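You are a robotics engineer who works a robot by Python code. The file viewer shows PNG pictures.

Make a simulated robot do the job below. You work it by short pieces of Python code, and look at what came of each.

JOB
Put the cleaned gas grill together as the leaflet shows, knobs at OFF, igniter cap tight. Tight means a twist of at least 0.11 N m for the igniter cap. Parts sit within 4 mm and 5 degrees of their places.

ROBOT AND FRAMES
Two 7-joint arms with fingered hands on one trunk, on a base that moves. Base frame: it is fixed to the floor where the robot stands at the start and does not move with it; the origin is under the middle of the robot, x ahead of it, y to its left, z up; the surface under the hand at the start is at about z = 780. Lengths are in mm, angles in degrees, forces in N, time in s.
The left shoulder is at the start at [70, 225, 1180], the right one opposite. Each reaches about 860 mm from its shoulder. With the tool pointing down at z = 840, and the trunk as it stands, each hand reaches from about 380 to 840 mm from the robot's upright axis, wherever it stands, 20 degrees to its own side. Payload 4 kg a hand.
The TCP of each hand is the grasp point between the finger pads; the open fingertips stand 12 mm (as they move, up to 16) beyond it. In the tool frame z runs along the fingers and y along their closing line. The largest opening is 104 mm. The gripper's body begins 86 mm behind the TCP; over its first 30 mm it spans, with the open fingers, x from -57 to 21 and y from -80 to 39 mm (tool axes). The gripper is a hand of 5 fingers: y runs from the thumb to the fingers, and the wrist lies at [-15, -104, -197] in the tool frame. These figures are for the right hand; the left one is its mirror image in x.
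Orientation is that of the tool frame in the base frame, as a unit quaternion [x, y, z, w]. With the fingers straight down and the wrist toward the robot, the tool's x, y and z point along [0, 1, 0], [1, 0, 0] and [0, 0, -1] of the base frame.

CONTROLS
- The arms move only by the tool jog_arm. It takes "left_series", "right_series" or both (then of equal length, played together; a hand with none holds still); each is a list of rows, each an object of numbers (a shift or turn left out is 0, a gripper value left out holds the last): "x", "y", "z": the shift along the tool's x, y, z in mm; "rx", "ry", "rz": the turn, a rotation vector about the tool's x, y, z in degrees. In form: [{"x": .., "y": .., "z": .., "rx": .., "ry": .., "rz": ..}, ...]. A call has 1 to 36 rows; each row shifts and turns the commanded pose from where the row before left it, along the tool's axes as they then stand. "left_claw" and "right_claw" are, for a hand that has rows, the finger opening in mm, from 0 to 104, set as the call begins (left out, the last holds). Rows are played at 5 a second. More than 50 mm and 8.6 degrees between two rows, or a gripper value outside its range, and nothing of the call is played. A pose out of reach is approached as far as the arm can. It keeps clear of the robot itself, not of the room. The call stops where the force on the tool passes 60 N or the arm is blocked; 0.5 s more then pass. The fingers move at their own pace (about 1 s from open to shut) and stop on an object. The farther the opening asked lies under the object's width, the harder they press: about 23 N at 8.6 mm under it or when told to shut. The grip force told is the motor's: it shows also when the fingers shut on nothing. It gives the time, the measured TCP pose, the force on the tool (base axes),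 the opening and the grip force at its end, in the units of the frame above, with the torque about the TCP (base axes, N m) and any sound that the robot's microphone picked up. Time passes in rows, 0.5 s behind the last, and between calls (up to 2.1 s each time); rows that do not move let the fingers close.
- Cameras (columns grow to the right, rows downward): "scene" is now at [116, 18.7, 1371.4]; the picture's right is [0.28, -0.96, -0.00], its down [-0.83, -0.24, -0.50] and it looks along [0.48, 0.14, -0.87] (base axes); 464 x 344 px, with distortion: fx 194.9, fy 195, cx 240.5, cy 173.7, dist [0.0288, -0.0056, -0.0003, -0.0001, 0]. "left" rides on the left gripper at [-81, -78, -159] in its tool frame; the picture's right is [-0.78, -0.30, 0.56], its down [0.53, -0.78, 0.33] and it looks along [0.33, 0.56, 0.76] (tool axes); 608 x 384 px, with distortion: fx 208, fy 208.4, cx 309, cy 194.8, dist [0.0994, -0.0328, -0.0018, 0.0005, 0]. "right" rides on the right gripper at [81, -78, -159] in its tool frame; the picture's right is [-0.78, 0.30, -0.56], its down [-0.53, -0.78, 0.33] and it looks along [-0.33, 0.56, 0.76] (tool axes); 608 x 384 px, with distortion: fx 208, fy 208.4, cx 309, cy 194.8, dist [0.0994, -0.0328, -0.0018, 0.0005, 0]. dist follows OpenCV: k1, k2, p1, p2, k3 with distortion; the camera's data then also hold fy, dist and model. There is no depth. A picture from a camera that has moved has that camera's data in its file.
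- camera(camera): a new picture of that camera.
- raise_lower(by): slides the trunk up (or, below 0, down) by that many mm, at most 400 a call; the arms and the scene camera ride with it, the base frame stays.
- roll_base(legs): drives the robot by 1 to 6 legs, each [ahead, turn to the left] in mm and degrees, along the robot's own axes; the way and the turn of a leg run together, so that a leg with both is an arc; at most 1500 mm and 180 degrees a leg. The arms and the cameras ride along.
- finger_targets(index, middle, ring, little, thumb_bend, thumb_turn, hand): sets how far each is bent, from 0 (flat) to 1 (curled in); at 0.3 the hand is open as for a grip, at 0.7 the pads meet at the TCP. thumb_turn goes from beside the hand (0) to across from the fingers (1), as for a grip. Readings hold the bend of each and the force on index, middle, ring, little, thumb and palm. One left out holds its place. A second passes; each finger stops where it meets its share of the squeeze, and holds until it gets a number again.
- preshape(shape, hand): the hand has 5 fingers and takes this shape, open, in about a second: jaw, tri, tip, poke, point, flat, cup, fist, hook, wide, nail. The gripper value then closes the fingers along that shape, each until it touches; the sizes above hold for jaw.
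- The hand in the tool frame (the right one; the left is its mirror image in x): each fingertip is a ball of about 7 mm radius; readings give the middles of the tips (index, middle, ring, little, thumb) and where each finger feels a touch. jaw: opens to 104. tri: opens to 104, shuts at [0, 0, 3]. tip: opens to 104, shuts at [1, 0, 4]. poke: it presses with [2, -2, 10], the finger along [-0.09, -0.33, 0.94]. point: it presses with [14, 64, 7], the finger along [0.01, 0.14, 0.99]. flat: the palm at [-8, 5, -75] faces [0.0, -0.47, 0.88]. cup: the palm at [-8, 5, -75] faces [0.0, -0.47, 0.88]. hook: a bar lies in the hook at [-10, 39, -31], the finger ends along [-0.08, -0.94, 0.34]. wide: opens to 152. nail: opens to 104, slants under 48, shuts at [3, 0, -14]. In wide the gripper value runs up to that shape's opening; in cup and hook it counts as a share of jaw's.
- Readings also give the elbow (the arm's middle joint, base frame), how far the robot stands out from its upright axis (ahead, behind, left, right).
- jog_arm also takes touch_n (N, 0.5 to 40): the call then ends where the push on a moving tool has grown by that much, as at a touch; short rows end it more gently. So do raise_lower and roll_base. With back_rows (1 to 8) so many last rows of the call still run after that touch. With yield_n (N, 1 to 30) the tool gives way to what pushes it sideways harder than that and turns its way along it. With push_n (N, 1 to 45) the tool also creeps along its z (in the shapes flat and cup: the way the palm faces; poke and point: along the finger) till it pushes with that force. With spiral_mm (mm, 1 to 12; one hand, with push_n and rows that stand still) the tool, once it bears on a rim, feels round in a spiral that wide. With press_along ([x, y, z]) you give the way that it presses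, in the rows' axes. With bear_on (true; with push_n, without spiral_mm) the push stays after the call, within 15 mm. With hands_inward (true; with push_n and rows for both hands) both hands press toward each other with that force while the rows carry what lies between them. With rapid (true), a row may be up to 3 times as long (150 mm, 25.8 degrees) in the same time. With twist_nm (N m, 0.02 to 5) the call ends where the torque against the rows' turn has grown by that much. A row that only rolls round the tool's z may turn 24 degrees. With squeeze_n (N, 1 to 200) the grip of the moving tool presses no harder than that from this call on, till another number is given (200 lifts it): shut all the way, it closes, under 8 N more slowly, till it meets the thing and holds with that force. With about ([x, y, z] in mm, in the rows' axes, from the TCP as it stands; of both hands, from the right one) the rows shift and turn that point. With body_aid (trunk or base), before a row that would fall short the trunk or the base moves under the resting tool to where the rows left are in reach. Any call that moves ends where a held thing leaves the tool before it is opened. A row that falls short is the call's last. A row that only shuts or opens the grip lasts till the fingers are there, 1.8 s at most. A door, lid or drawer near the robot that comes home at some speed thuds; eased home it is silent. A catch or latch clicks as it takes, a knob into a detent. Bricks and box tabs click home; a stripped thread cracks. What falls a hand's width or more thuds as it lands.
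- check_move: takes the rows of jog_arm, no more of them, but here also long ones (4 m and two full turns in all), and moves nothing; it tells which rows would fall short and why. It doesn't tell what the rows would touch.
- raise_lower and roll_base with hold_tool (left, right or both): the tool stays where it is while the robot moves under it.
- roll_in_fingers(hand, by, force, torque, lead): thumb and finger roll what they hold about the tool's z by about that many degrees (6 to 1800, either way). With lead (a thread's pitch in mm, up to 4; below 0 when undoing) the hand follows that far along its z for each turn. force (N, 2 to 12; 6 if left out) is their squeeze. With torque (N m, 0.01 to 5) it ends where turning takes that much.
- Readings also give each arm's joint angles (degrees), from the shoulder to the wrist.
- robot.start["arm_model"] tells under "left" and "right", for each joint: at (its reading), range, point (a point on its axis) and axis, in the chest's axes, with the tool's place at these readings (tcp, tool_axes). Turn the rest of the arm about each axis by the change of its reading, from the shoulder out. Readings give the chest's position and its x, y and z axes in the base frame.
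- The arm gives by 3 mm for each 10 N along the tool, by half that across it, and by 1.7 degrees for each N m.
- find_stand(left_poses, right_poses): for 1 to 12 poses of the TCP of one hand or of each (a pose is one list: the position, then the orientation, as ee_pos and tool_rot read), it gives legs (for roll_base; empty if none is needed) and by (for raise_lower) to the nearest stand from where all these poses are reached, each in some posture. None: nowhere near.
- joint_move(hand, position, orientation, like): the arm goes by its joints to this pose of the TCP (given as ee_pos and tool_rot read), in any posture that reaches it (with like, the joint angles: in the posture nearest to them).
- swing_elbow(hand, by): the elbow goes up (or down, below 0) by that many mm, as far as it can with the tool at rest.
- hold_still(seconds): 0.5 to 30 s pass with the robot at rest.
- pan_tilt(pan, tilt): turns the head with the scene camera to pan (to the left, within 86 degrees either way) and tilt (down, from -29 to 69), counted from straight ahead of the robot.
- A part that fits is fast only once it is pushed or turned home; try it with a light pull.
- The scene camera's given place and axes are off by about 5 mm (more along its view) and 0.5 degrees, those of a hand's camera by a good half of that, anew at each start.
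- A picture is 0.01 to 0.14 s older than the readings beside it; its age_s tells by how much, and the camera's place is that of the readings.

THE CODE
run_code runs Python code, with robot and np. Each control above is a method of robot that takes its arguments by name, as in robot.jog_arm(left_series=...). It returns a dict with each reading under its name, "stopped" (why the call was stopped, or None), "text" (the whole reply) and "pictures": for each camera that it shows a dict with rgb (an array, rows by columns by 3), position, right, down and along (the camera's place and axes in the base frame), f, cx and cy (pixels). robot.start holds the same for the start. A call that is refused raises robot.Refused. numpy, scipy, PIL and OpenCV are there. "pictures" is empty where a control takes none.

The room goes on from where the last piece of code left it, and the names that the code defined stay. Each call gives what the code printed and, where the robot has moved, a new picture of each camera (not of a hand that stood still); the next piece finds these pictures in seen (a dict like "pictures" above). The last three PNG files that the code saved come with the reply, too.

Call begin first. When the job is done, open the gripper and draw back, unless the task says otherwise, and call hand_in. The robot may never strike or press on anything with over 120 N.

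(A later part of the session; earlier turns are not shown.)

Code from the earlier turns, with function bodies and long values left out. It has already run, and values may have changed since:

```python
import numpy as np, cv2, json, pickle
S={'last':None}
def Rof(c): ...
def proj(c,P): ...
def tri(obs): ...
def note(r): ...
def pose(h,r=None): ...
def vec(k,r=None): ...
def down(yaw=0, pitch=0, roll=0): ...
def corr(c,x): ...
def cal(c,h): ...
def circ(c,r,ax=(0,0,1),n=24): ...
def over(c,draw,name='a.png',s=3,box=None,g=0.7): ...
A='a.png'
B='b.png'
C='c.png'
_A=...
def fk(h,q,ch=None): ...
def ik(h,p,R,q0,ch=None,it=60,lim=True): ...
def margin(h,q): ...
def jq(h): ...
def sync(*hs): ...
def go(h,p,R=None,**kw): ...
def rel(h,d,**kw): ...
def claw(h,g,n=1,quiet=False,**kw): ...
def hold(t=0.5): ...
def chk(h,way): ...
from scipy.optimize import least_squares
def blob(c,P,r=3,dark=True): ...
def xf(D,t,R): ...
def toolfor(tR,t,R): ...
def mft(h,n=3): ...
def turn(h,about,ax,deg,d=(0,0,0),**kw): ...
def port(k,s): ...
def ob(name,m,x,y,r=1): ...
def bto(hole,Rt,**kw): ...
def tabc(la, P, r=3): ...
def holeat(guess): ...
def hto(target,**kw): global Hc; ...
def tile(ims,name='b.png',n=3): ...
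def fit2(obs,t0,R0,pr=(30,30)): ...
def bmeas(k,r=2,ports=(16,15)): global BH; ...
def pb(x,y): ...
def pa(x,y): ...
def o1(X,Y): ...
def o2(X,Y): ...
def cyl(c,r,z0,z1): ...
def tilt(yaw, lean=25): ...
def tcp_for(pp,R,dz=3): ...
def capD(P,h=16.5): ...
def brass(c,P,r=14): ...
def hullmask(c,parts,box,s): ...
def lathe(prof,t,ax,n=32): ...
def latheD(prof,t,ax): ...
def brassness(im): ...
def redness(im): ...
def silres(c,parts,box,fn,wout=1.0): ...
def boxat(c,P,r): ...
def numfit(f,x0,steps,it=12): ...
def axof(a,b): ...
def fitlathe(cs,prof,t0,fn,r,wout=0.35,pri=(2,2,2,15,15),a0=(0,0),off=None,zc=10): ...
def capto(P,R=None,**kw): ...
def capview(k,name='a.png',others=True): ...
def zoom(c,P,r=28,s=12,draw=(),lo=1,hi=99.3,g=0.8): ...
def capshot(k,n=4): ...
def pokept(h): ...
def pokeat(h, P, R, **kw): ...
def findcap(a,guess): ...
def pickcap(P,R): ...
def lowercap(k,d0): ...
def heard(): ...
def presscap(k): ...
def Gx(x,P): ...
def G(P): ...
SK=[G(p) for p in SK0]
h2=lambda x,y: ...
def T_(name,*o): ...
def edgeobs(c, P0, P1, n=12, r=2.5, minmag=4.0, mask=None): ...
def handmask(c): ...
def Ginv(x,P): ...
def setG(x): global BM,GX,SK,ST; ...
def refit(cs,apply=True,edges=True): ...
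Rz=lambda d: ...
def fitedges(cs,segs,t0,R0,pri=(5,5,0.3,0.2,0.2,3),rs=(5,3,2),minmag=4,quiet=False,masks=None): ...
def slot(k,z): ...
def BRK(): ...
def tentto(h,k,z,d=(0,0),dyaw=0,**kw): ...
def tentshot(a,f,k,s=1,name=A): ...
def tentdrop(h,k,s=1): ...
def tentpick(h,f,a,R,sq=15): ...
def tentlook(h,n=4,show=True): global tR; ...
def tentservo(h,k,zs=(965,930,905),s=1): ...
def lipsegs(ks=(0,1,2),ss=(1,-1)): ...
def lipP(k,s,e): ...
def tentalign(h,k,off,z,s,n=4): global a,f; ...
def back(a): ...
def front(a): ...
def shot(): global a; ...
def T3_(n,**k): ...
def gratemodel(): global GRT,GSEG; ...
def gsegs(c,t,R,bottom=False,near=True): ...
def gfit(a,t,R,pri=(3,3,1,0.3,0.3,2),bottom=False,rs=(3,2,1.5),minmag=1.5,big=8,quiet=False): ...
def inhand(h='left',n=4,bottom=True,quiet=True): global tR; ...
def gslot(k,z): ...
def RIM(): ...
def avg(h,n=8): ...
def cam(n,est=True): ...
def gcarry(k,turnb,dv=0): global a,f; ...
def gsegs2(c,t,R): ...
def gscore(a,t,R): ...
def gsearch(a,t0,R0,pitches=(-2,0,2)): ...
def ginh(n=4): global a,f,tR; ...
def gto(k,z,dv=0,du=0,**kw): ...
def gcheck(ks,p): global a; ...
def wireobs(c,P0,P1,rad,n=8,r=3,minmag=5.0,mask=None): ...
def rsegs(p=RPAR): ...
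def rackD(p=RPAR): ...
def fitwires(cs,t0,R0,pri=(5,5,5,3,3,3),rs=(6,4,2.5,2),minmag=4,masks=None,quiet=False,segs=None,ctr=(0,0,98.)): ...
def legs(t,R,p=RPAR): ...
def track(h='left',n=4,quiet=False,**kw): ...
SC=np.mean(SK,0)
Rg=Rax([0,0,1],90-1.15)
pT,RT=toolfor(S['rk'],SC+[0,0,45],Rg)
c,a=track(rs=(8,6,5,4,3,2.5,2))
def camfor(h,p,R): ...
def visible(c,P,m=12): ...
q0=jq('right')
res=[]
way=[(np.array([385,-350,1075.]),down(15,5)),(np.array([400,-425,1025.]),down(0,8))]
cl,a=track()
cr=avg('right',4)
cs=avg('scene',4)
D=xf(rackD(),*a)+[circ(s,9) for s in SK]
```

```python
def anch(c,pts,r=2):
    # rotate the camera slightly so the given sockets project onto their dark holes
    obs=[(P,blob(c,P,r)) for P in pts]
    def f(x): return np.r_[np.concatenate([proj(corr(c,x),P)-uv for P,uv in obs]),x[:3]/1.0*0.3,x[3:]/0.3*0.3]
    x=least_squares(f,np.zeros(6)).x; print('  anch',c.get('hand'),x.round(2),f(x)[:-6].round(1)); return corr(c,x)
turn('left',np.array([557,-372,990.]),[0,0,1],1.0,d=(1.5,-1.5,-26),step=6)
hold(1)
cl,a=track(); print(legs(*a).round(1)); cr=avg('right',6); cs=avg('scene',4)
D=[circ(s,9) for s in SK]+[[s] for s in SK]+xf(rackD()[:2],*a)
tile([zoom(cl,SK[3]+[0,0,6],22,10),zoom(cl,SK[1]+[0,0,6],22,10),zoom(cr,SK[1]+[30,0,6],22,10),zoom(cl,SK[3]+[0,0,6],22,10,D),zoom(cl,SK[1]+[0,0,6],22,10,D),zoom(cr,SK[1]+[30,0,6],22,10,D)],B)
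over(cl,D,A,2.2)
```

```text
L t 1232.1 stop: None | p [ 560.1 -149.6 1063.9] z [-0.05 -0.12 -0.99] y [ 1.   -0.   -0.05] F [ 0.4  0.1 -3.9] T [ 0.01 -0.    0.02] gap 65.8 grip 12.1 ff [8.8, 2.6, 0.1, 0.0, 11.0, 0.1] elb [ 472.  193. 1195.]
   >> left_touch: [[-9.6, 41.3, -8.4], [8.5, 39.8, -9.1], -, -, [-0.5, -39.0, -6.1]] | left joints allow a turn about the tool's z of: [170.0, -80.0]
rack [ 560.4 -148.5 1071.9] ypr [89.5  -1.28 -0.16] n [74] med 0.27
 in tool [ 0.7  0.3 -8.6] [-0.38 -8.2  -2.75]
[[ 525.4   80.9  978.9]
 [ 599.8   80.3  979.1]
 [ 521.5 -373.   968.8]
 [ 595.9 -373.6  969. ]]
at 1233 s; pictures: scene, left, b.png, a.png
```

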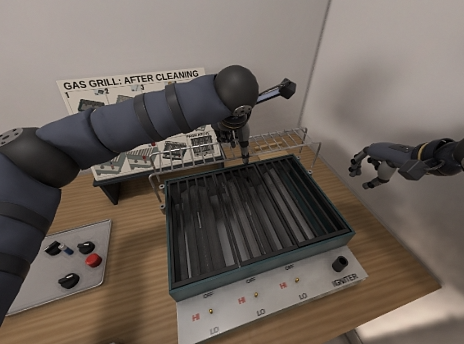

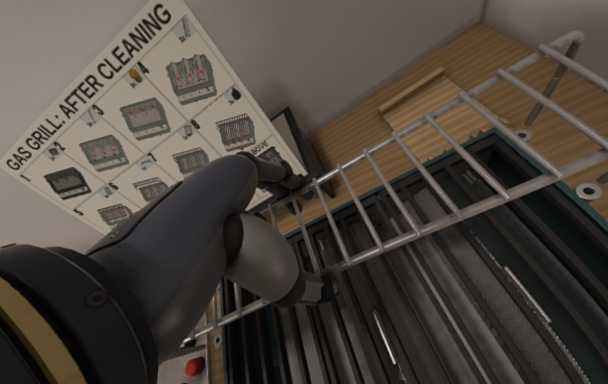

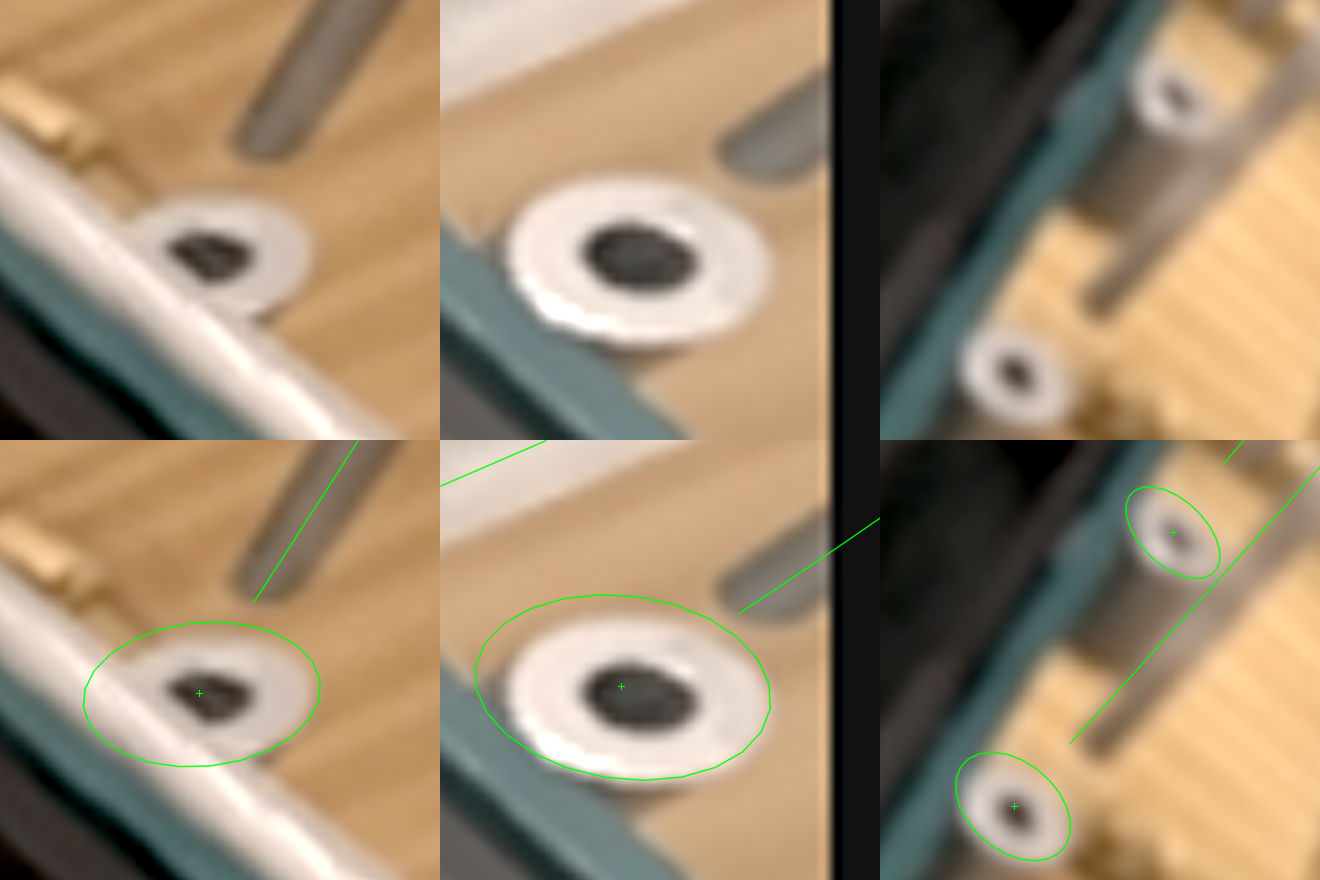

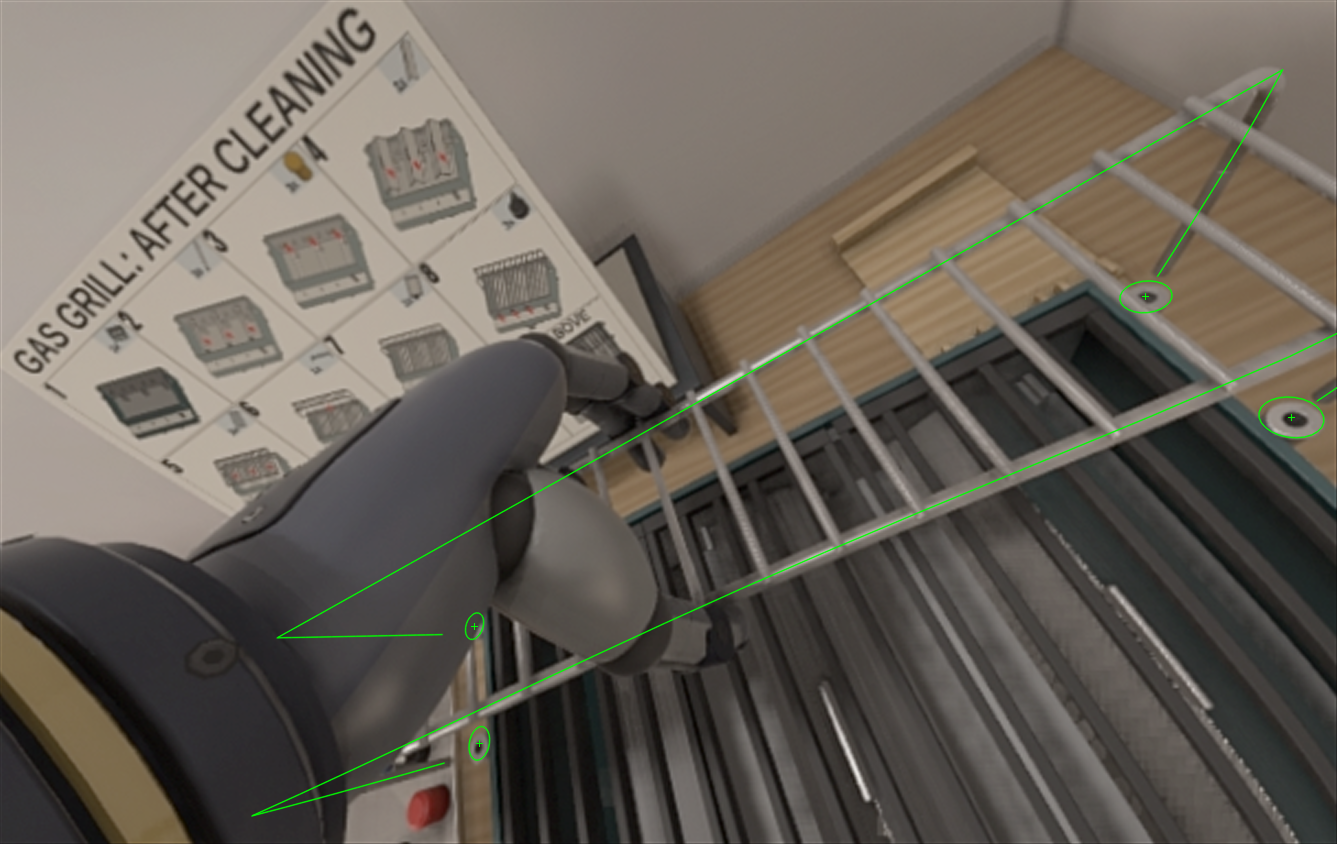

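```python
def zpx(c,P,xy,r=22,s=10): return proj(c,P)-r+np.array(xy,float)/s
def relto(P,obs):
    # obs: (cam, uv of reference P, uv of the other point)
    return tri([(c,proj(c,P)+np.array(b)-np.array(a)) for c,a,b in obs])
hF_l=zpx(cl,SK[1]+[0,0,6],(200,259)); lF_l=zpx(cl,SK[1]+[0,0,6],(325,155))
hR_l=zpx(cl,SK[3]+[0,0,6],(211,256)); lR_l=zpx(cl,SK[3]+[0,0,6],(268,138))
hF_r=zpx(cr,SK[1]+[30,0,6],(136,372)); lF_r=zpx(cr,SK[1]+[30,0,6],(220,302)); hR_r=zpx(cr,SK[1]+[30,0,6],(296,96)); lR_r=zpx(cr,SK[1]+[30,0,6],(366,8))
print('holes',tri([(cl,hF_l),(cr,hF_r)]),tri([(cl,hR_l),(cr,hR_r)]))
for P,o in ((SK[1],[(cl,hF_l,lF_l),(cr,hF_r,lF_r)]),(SK[3],[(cl,hR_l,lR_l),(cr,hR_r,lR_r)])):
    Q,e=relto(P,o); print((Q-P).round(1),e)
tile([zoom(cr,SK[1]+[45,0,15],30,10),zoom(cs,SK[0]+[30,0,15],22,13.64)],B,2)
```

```text
holes (array([ 520.38, -373.11,  952.65]), [0.5, 0.3]) (array([ 595.29, -374.79,  952.52]), [0.2, 0.1])
[ 1.8 -2.2 18.2] [1.0, 0.5]
[ 0.9  0.5 20.7] [0.9, 0.4]
at 1233 s; pictures: b.png
```

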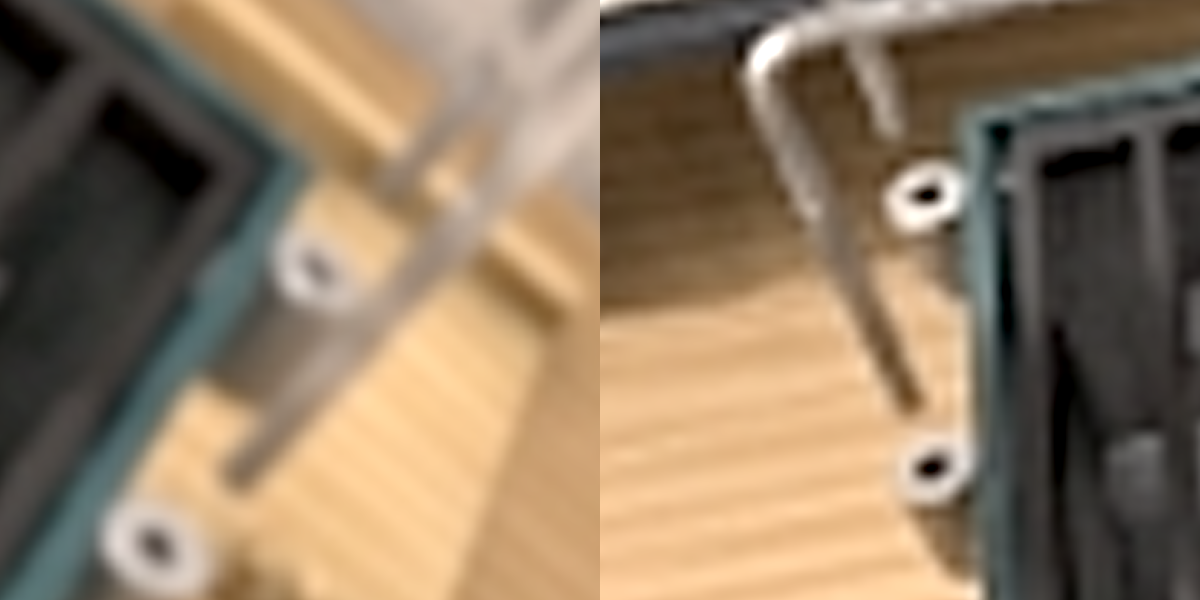

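```python
def rview(n=6):
    global cl,cr,cs,a
    cl,a=track(); print((legs(*a)[[0,2,1,3]]-np.array(SK)).round(1).tolist()); cr=avg('right',n); cs=avg('scene',4)
    ims=[zoom(cl,SK[3],16,13.75),zoom(cl,SK[1],16,13.75),zoom(cs,SK[0]+[37,0,5],22,10),zoom(cr,SK[3],12,18.34),zoom(cr,SK[1],12,18.34),zoom(cl,SK[0],16,13.75)]
    tile([cv2.resize(i,(440,440)) for i in ims],B)
turn('left',np.array([558,-373,970.]),[0,0,1],-0.6,d=(-1.2,0.6,-13),step=5)
hold(1); rview()
```

```text
L t 1234.3 stop: None | p [ 562.  -150.4 1048.6] z [-0.05 -0.12 -0.99] y [ 1.   -0.01 -0.05] F [ 1.1  0.9 -4. ] T [-0.01  0.06  0.01] gap 65.9 grip 12.0 ff [8.7, 2.8, 0.0, 0.0, 11.1, 0.1] elb [ 471.  193. 1186.]
   >> left_touch: [[-9.5, 41.2, -7.8], [8.1, 40.9, -9.0], -, -, [0.3, -39.3, -5.8]] | left joints allow a turn about the tool's z of: [170.0, -90.0]
rack [ 562.3 -149.  1056.1] ypr [88.81 -1.82 -0.26] n [70] med 0.27
 in tool [ 0.7  0.6 -7.4] [-0.43 -8.59 -2.9 ]
[[-0.7, 0.6, 12.8], [-1.0, 0.9, -1.5], [-0.6, 0.6, 13.2], [-0.9, 0.8, -1.2]]
at 1235 s; pictures: scene, left, b.png
```

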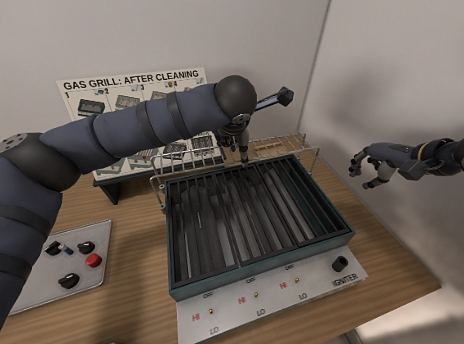

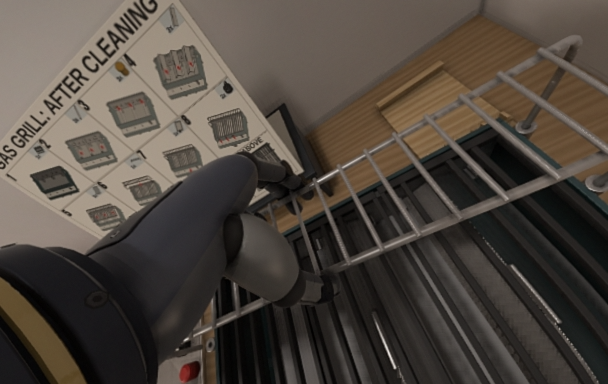

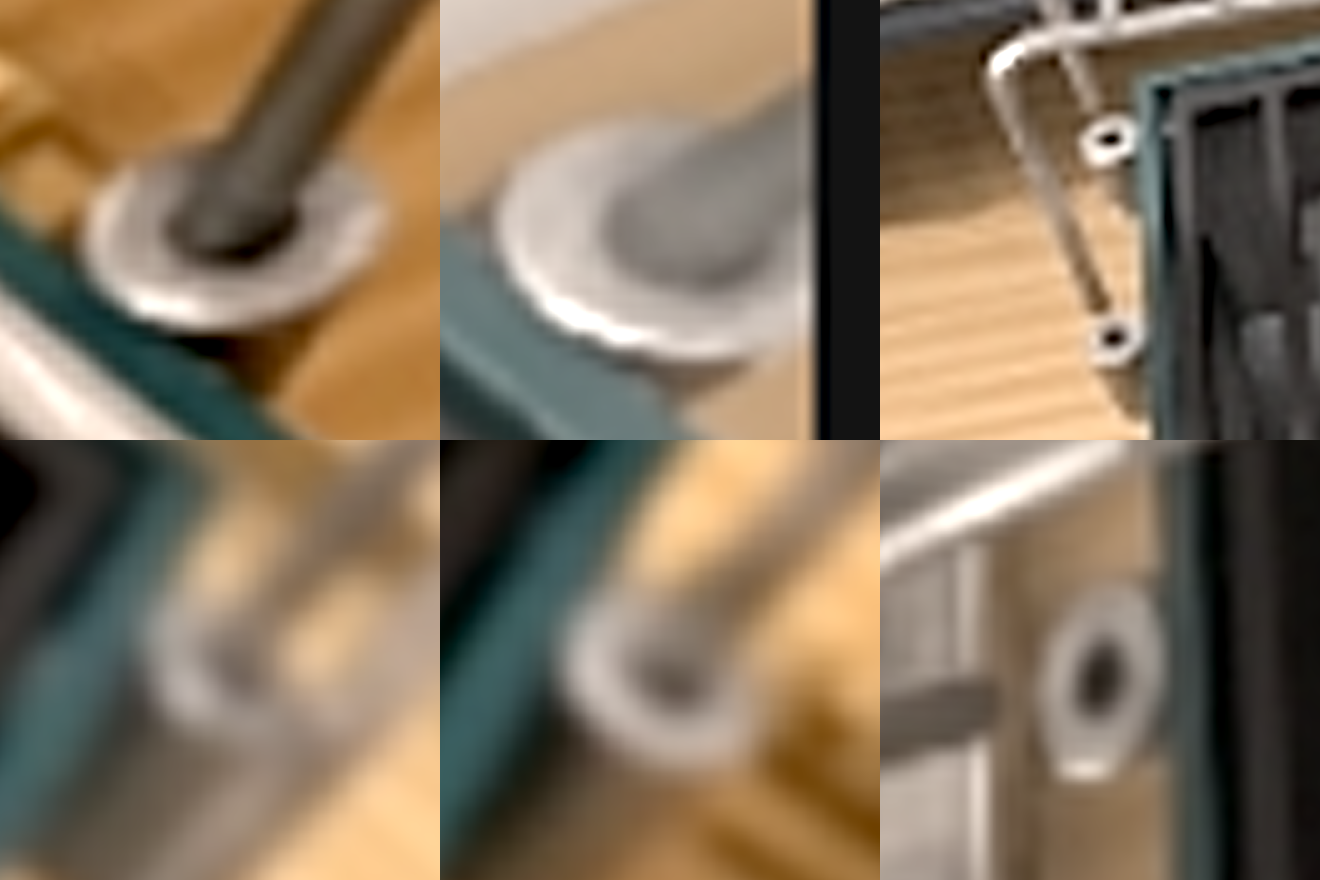

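```python
F0,T0=mft('left',3)
rel('left',[0,0,-7],step=2,free=False)
F1,T1=mft('left',3)
rview()
```

```text
F [ 0.17 -0.25 -3.74] T [-0.02 -0.   -0.02] p [ 561.8 -150.5 1048.9] cmd [ 561.6 -149.4 1048.9]
L t 1237.9 stop: None | p [ 561.8 -149.  1042.5] z [-0.05 -0.12 -0.99] y [ 1.   -0.01 -0.05] F [ 0.5  1.  -3.7] T [ 0.01 -0.01 -0.02] gap 65.9 grip 12.8 ff [8.9, 2.5, 0.1, 0.0, 11.1, 0.0] elb [ 472.  194. 1184.]
   >> left_touch: [[-9.3, 40.8, -8.2], [8.5, 40.8, -8.6], -, -, [0.7, -38.5, -6.0]] | left joints allow a turn about the tool's z of: [170.0, -90.0]
  F [ 0.02  0.14 -3.79] T [0.02 0.01 0.  ] p [ 561.8 -148.9 1042.6] cmd [ 561.6 -149.4 1041.9]
rack [ 562.8 -147.8 1049.4] ypr [88.5  -0.69 -0.29] n [72] med 0.25
 in tool [ 0.9  0.7 -7.3] [-0.78 -7.54 -2.89]
[[1.1, 0.2, 1.7], [-1.6, 0.3, -3.8], [1.2, -0.3, 2.0], [-1.5, -0.2, -3.4]]
at 1239 s; pictures: scene, left, b.png
```

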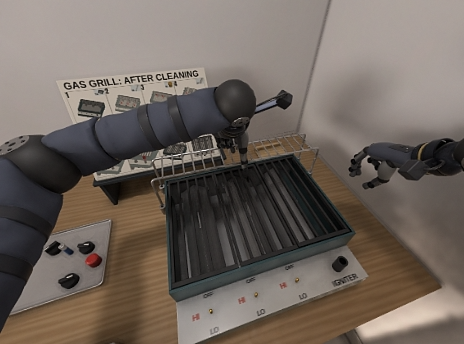

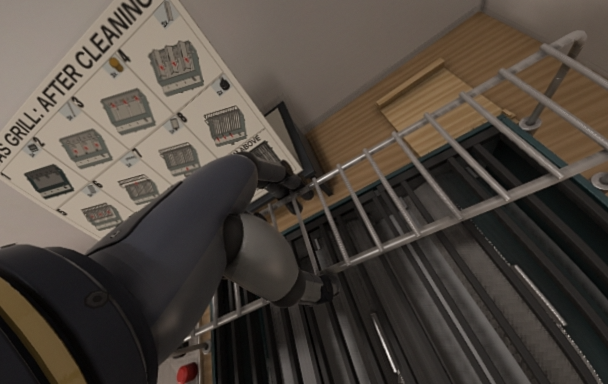

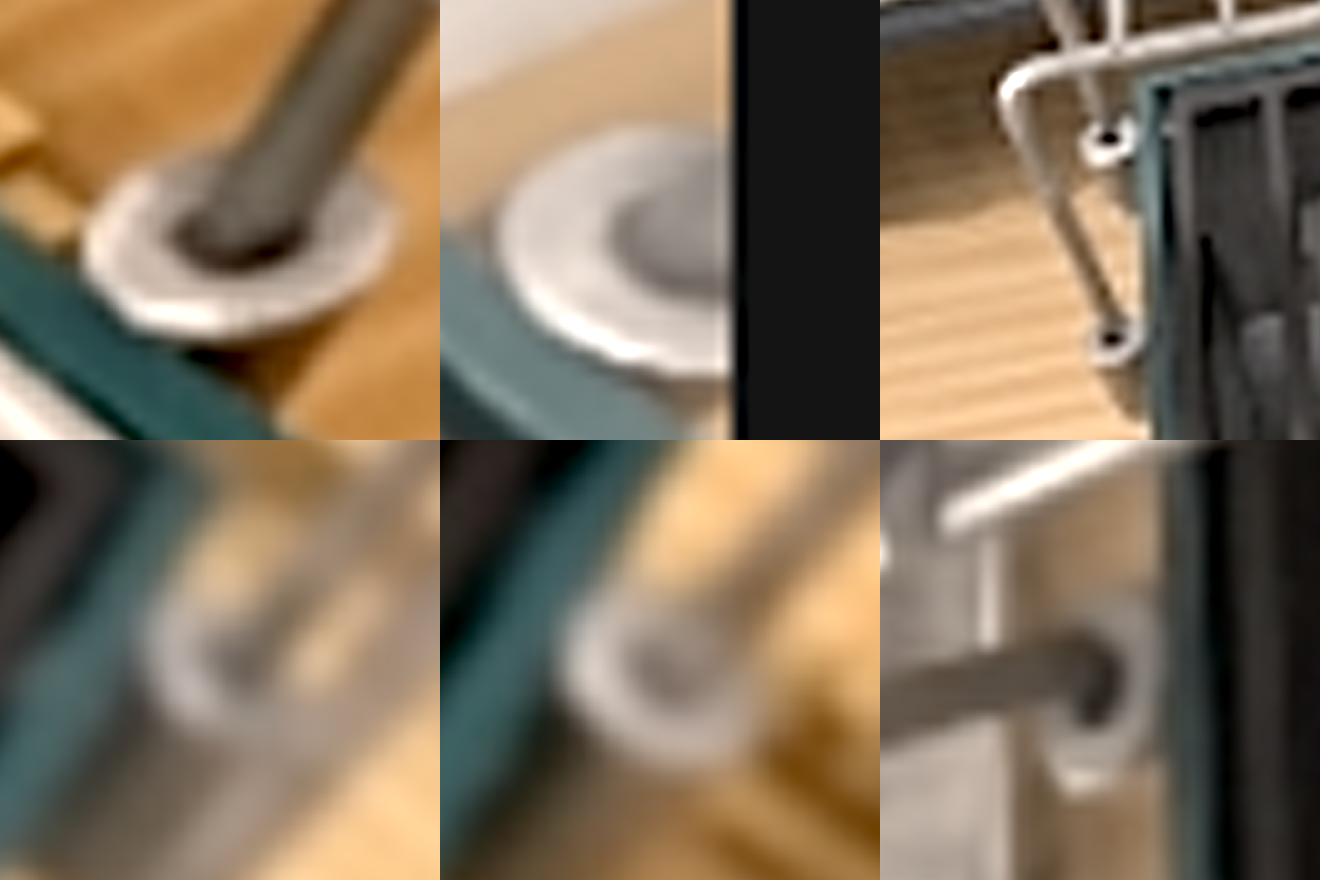

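```python
turn('left',np.array([558,-374,952.]),[0,0,1],0.3,d=(0,0,0),step=2,free=False)
hold(0.7); rview()
```

```text
L t 1239.9 stop: None | p [ 561.4 -148.9 1042.1] z [-0.05 -0.12 -0.99] y [ 1.   -0.01 -0.05] F [ 0.2  0.2 -4. ] T [ 0.04  0.02 -0.02] gap 65.9 grip 12.2 ff [8.9, 2.6, 0.1, 0.1, 11.1, 0.0] elb [ 472.  194. 1184.]
   >> left_touch: [[-9.1, 40.9, -8.6], [7.3, 39.9, -9.0], -, -, [0.7, -39.1, -5.8]] | left joints allow a turn about the tool's z of: [170.0, -90.0]
rack [ 562.5 -147.9 1049.2] ypr [88.5  -0.91 -0.29] n [71] med 0.24
 in tool [ 0.9  0.7 -7.7] [-0.8  -7.77 -2.87]
[[0.9, 0.4, 2.4], [-1.9, 0.5, -4.9], [1.0, -0.1, 2.8], [-1.8, 0.1, -4.5]]
at 1241 s; pictures: scene, b.png
```

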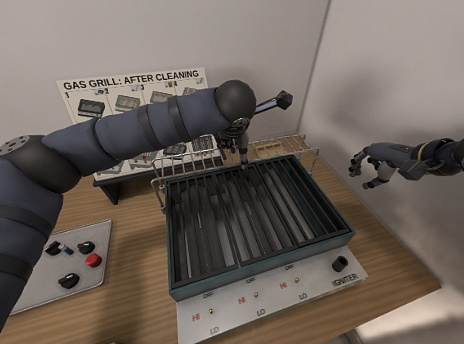

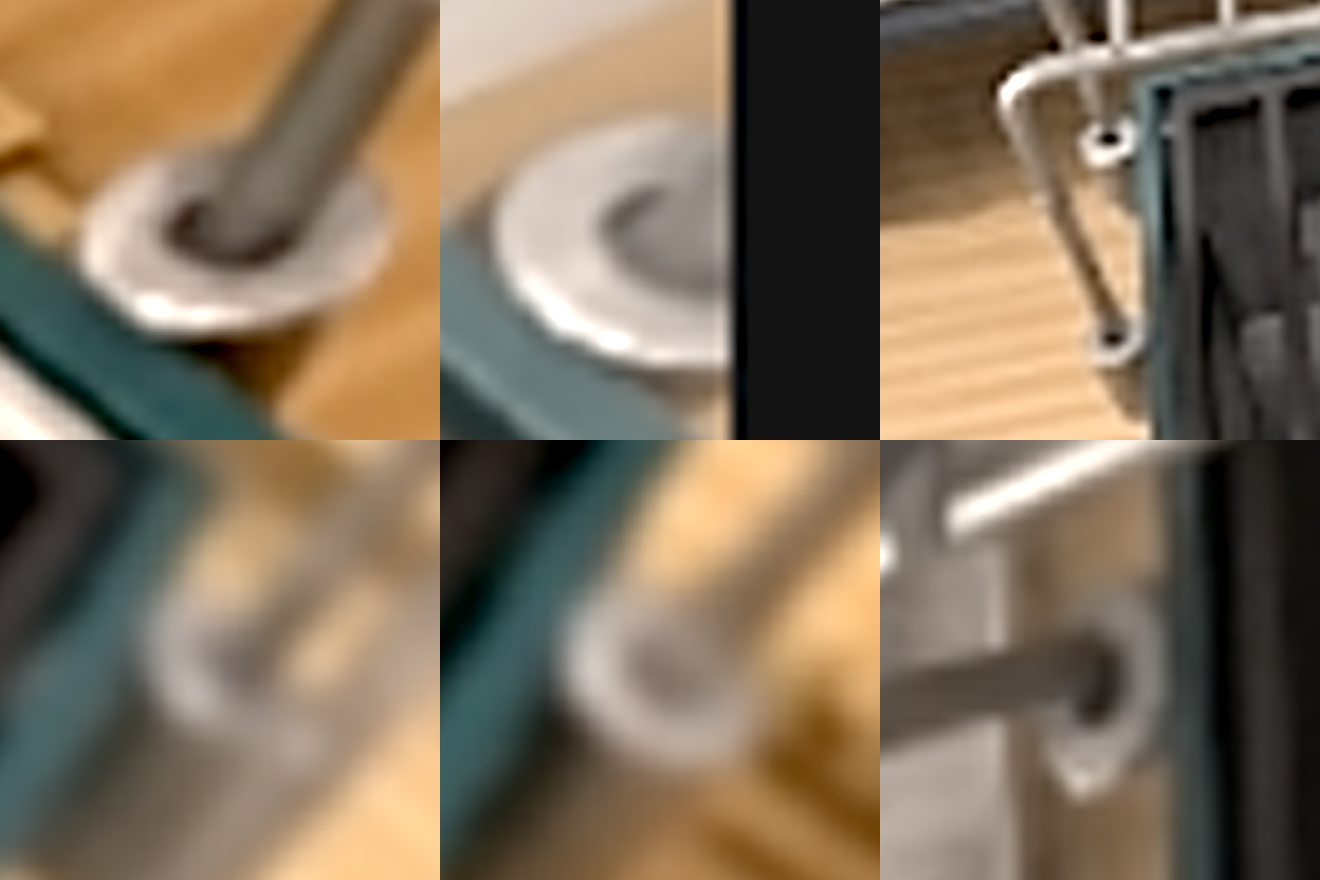

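```python
turn('left',np.array([558,-374,952.]),[0,0,1],0.3,d=(0,0.4,0),step=2,free=False)
hold(0.7); rview()
```

```text
L t 1241.3 stop: None | p [ 560.3 -149.8 1042.3] z [-0.05 -0.12 -0.99] y [ 1.   -0.   -0.05] F [-0.1  0.4 -4.2] T [-0.01  0.01 -0.01] gap 65.9 grip 12.0 ff [8.8, 2.7, 0.1, 0.0, 11.3, 0.0] elb [ 473.  194. 1182.]
   >> left_touch: [[-9.3, 41.4, -8.3], [8.3, 41.3, -8.2], -, -, [0.3, -38.7, -5.6]] | left joints allow a turn about the tool's z of: [170.0, -90.0]
rack [ 560.8 -147.9 1049.8] ypr [88.96 -0.78 -0.23] n [70] med 0.25
 in tool [ 1.   0.6 -8.1] [-0.87 -7.66 -2.84]
[[-2.8, -0.0, 2.5], [-2.0, -0.0, -3.7], [-2.7, 0.1, 2.7], [-1.9, 0.1, -3.4]]
at 1242 s; pictures: scene, b.png
```

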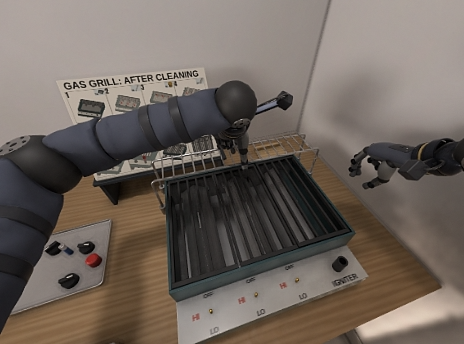

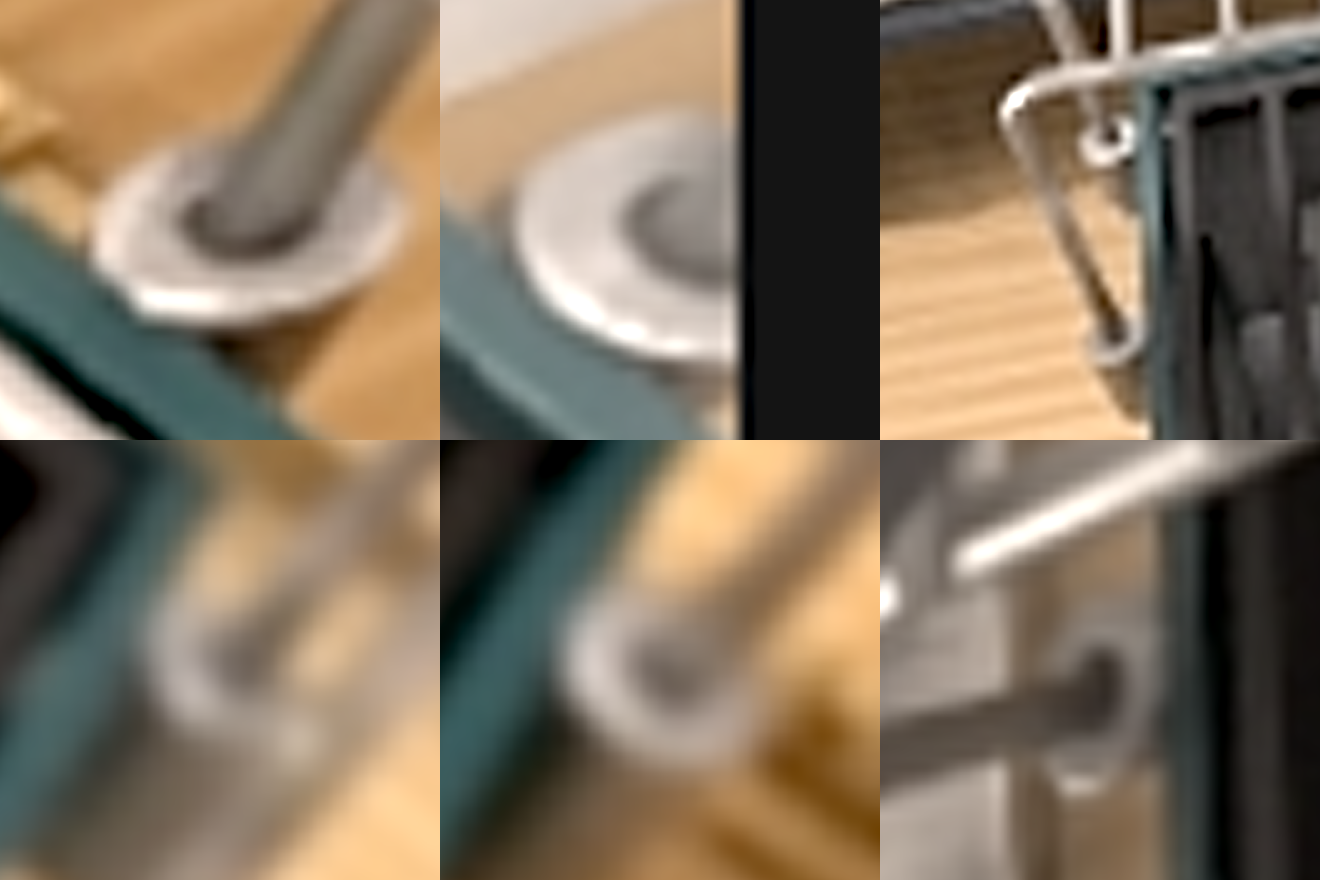

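```python
turn('left',np.array([558,-374,952.]),[0,0,1],-0.25,d=(0,0,-5),step=1.2,free=False)
F1,T1=mft('left',2); rview()
```

```text
L t 1243.3 stop: None | p [ 560.9 -149.4 1037.6] z [-0.05 -0.12 -0.99] y [ 1.   -0.   -0.05] F [-0.5  0.9 -3.7] T [-0.04  0.03  0.02] gap 65.9 grip 12.4 ff [8.7, 2.8, 0.1, 0.1, 11.3, 0.0] elb [ 471.  194. 1177.]
   >> left_touch: [[-9.7, 41.0, -7.9], [7.7, 40.6, -8.7], -, -, [-0.2, -39.3, -6.2]] | left joints allow a turn about the tool's z of: [170.0, -90.0]
  F [-0.39  0.63 -3.57] T [-0.01 -0.    0.01] p [ 560.8 -149.7 1037.6] cmd [ 560.3 -149.  1036.9]
rack [ 562.2 -148.2 1044.3] ypr [88.78 -0.84 -0.11] n [72] med 0.24
 in tool [ 1.   0.7 -7.2] [-0.97 -7.62 -2.74]
[[-0.9, -0.2, -2.8], [-1.5, -0.1, -9.4], [-0.8, -0.3, -2.6], [-1.4, -0.2, -9.3]]
at 1244 s; pictures: scene, left, b.png
```

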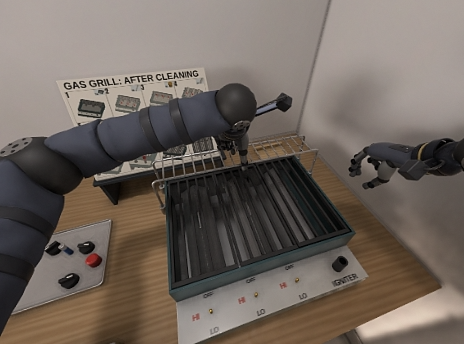

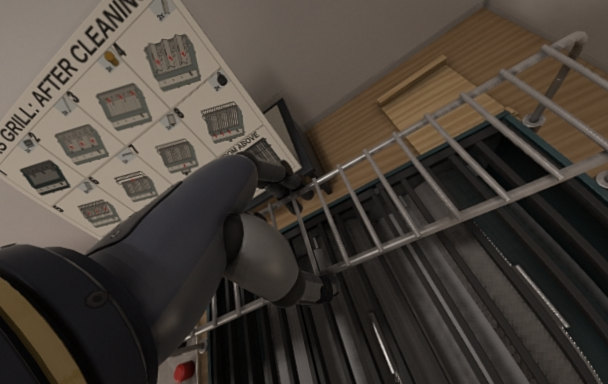

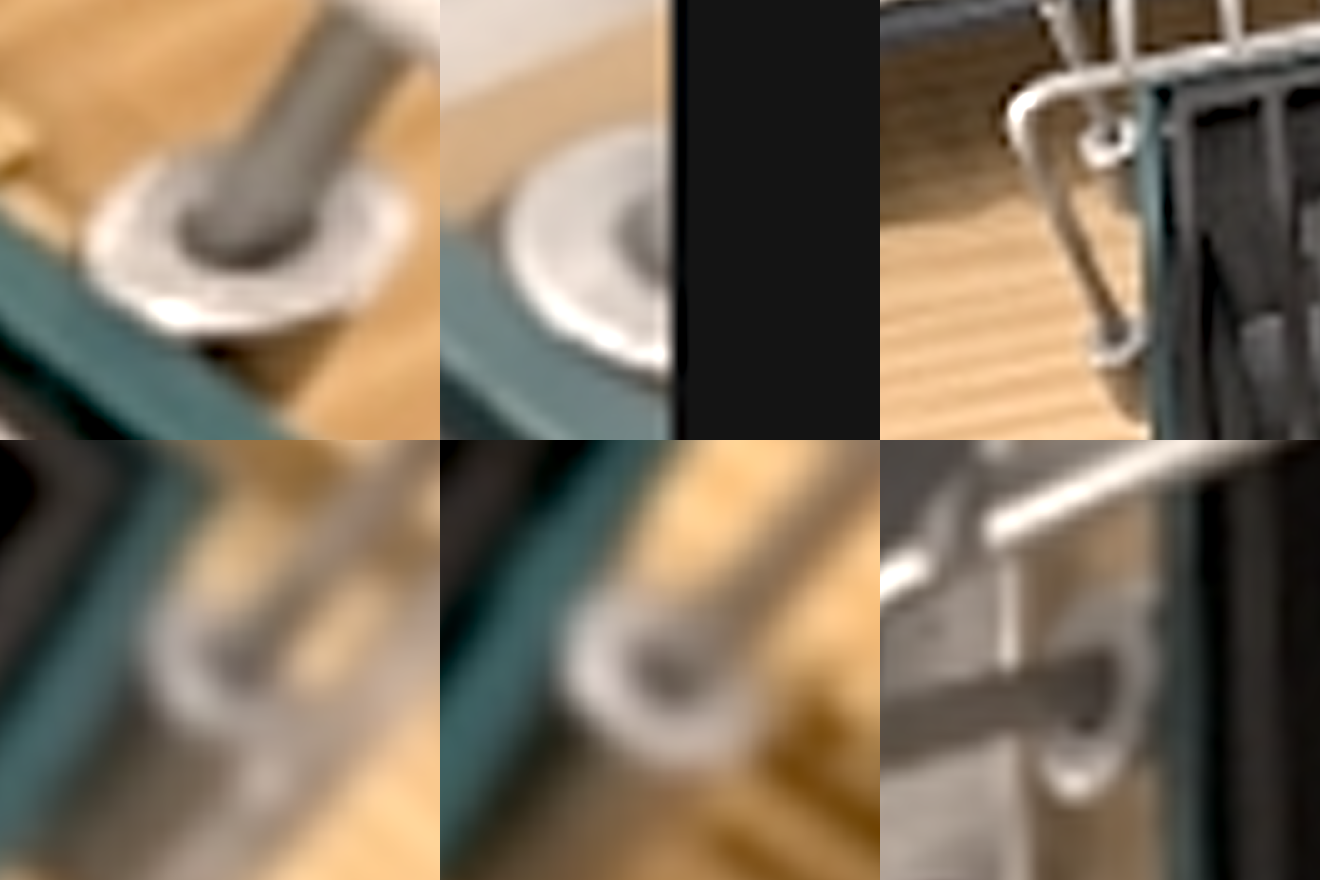

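```python
rel('left',[0,0,-10],step=2,free=False,touch_n=3)
F1,T1=mft('left',2); cl,a=track(); print((legs(*a)[[0,2,1,3]]-np.array(SK)).round(1).tolist())
if F1[2]<-2 and (legs(*a)[:,2].max()<946):
    rel('left',[0,0,-30],step=2,free=False,touch_n=3)
    F1,T1=mft('left',2)
rview()
```

```text
L t 1245.7 stop: None | p [ 561.5 -149.  1027.1] z [-0.05 -0.12 -0.99] y [ 1.   -0.   -0.05] F [ 1.1  0.  -3.3] T [ 0.01 -0.01 -0.01] gap 65.9 grip 11.8 ff [8.8, 2.7, 0.1, 0.0, 11.3, 0.0] elb [ 474.  195. 1176.]
   >> left_touch: [[-8.7, 41.2, -8.4], [7.7, 41.0, -8.6], -, -, [-0.4, -38.5, -6.2]] | left joints allow a turn about the tool's z of: [170.0, -90.0]
  F [-0.04  0.07 -3.76] T [-0.01 -0.02 -0.01] p [ 561.4 -149.  1027.1] cmd [ 560.3 -149.  1026.9]
rack [ 562.2 -148.2 1034.4] ypr [88.73 -0.56 -0.51] n [70] med 0.28
 in tool [ 1.   0.9 -7.2] [-1.01 -7.41 -3.13]
[[-0.0, -0.6, -14.0], [-1.0, -0.5, -18.4], [0.1, -0.7, -13.3], [-0.9, -0.7, -17.8]]
L t 1248.5 stop: stopped in row 6 (left hand): the force on the tool changed by as much as was asked; the commanded pose now lies on the row's line, as far along as the tool got | p [ 561.2 -149.7 1019.1] z [-0.05 -0.12 -0.99] y [ 1.   -0.   -0.05] F [-0.8 -0.1 -2.2] T [-0.03  0.04 -0.04] gap 65.8 grip 12.1 ff [8.7, 2.5, 0.0, 0.1, 11.2, 0.1] elb [ 474.  196. 1169.]
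   >> left_touch: [[-9.3, 41.5, -7.5], [9.4, 41.9, -10.7], -, -, [0.1, -38.9, -5.6]] | left joints allow a turn about the tool's z of: [170.0, -90.0] | stopped in row 6 (left hand): the force on the tool changed by as much as was asked; the commanded pose now lies on the row's line, as far along as the tool got
  F [-0.59  1.19 -2.18] T [ 0.01  0.04 -0.04] p [ 561.2 -149.8 1019.1] cmd [ 561.2 -149.7 1019.1]
rack [ 562.5 -148.3 1026.4] ypr [88.75 -0.06 -0.33] n [66] med 0.23
 in tool [ 1.   0.9 -7.5] [-1.02 -6.94 -2.95]
[[-0.1, -1.6, -23.9], [-0.8, -1.6, -24.3], [0.0, -1.7, -23.4], [-0.8, -1.7, -23.9]]
at 1250 s; pictures: scene, left, b.png
```

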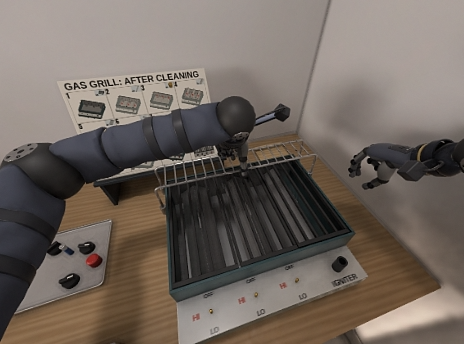

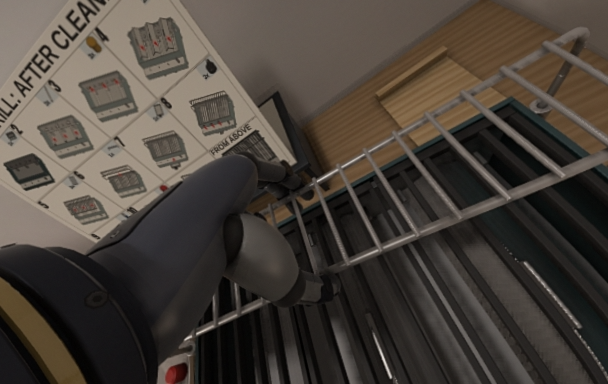

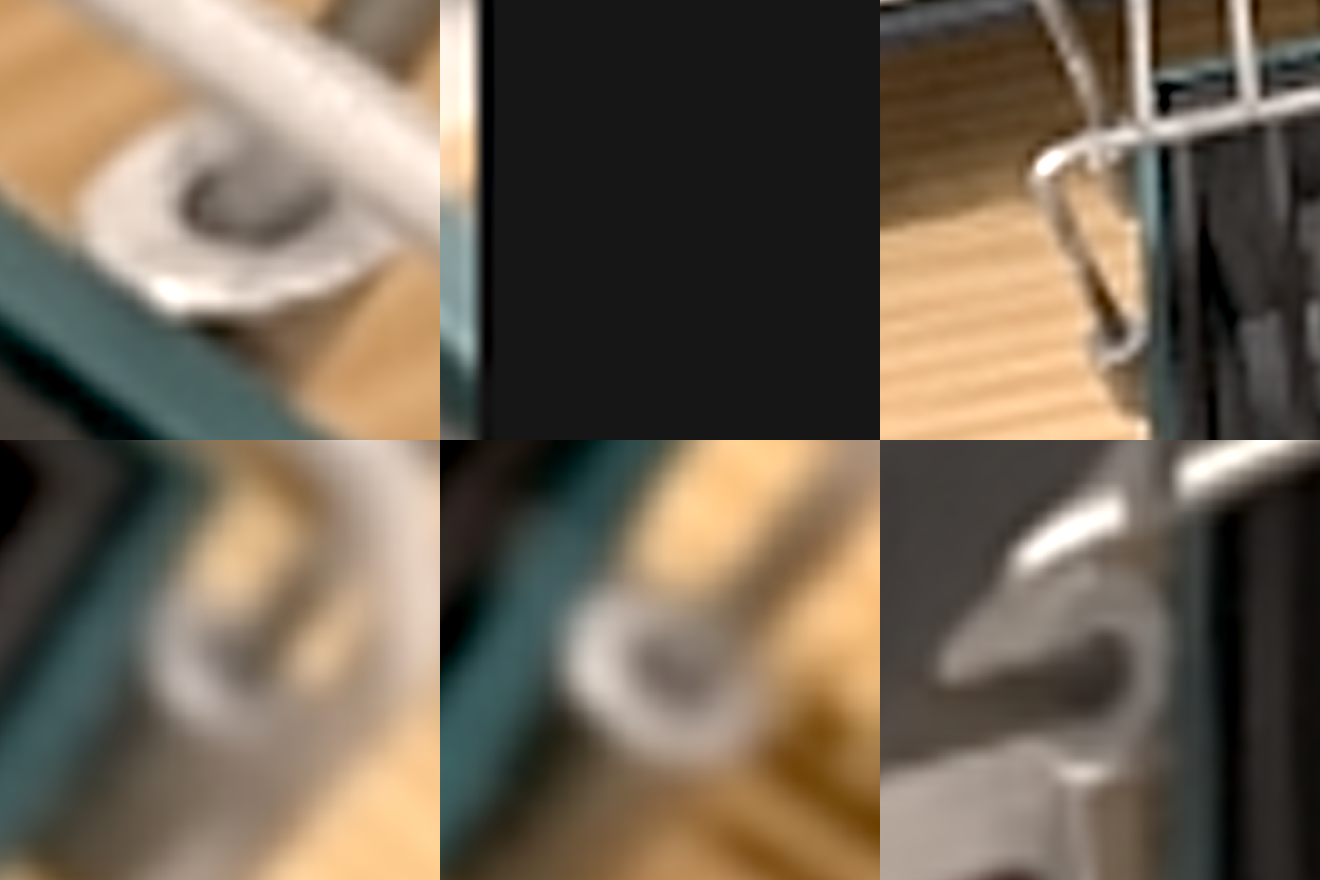

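```python
rel('left',[0,0.6,-12],step=1.5,free=False,touch_n=6)
F1,T1=mft('left',2); cl,a=track(); print((legs(*a)[[0,2,1,3]]-np.array(SK)).round(1).tolist()); heard()
```

```text
L t 1251.2 stop: stopped in row 6 (left hand): the force on the tool changed by as much as was asked; the commanded pose now lies on the row's line, as far along as the tool got | p [ 561.2 -149.7 1018.4] z [-0.05 -0.12 -0.99] y [ 1.   -0.   -0.05] F [ 0.4  1.8 -1.6] T [-0.01  0.03 -0.05] gap 65.1 grip 12.2 ff [9.1, 2.6, 0.1, 0.0, 10.9, 0.0] elb [ 472.  194. 1171.]
   >> left_touch: [[-9.0, 40.7, -8.7], [8.0, 42.1, -10.8], -, -, [-0.2, -39.0, -5.6]] | left joints allow a turn about the tool's z of: [170.0, -90.0] | stopped in row 6 (left hand): the force on the tool changed by as much as was asked; the commanded pose now lies on the row's line, as far along as the tool got
  F [ 0.17  2.12 -2.27] T [0.02 0.05 0.02] p [ 561.2 -150.  1018.4] cmd [ 561.2 -149.7 1018.4]
rack [ 562.7 -148.  1026.4] ypr [88.77 -0.07 -0.26] n [67] med 0.2
 in tool [ 1.5  1.1 -8.2] [-1.12 -6.99 -2.9 ]
[[-0.2, -1.3, -23.8], [-0.8, -1.3, -24.4], [-0.1, -1.4, -23.5], [-0.7, -1.4, -24.0]]
at 1252 s; pictures: scene
```

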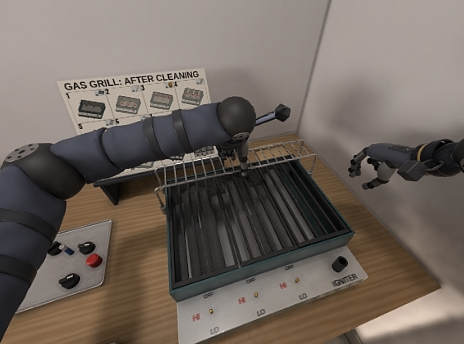

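```python
aR=a
claw('left',100,n=4)
c=avg('left',4); a=fitwires([c],*aR); print((legs(*a)[[0,2,1,3]]-np.array(SK)).round(1).tolist())
rel('left',[0,0,35],step=5,touch_n=3)
rel('left',[-20,0,45],step=15,quiet=True)
hold(0.5); c=avg('left',4); a=fitwires([c],*a); print((legs(*a)[[0,2,1,3]]-np.array(SK)).round(1).tolist())
cr=avg('right',4); cs=avg('scene',4); refit([c,cs],apply=False)
over(c,xf(rackD()[:2],*a),A,2.2); over(cs,[],B,4,box=(100,90,400,300))
```

```text
L t 1257.9 stop: None | p [ 559.8 -151.7 1017.1] z [-0.05 -0.12 -0.99] y [ 1.   -0.   -0.05] F [ 0.1 -0.4  0.7] T [-0.01  0.02 -0.02] gap 95.1 grip 0.1 ff [0.1, 0.0, 0.0, 0.0, 0.0, 0.0] elb [ 473.  196. 1170.]
   >> left_mean force: [0.1, 0.24, -0.11] | right_mean force: [-0.1, -0.1, 0.02] | left joints allow a turn about the tool's z of: [170.0, -90.0]
rack [ 561.9 -148.2 1025.3] ypr [88.76 -0.1  -0.18] n [69] med 0.23
[[-1.0, -1.4, -24.7], [-1.7, -1.4, -25.5], [-0.9, -1.5, -24.4], [-1.6, -1.5, -25.3]]
L t 1259.8 stop: None | p [ 560.3 -149.7 1051. ] z [-0.05 -0.12 -0.99] y [ 1.   -0.   -0.05] F [ 0.3 -1.4 -0.3] T [0.01 0.03 0.  ] gap 95.1 grip 0.0 ff [0.0, 0.1, 0.0, 0.0, 0.0, 0.0] elb [ 471.  195. 1186.]
   >> left joints allow a turn about the tool's z of: [170.0, -90.0]
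rack [ 561.7 -147.6 1024.9] ypr [88.76  0.21  0.16] n [92] med 0.14
[[-1.8, -1.3, -26.1], [-2.5, -1.3, -24.5], [-1.7, -1.4, -26.3], [-2.4, -1.4, -24.7]]
grill [ 1.27 -5.1  -0.97] was [ 2.3  -4.8  -1.15] pts 7 edges 60 rms 0.54
at 1262 s; pictures: scene, left, a.png, b.png
```

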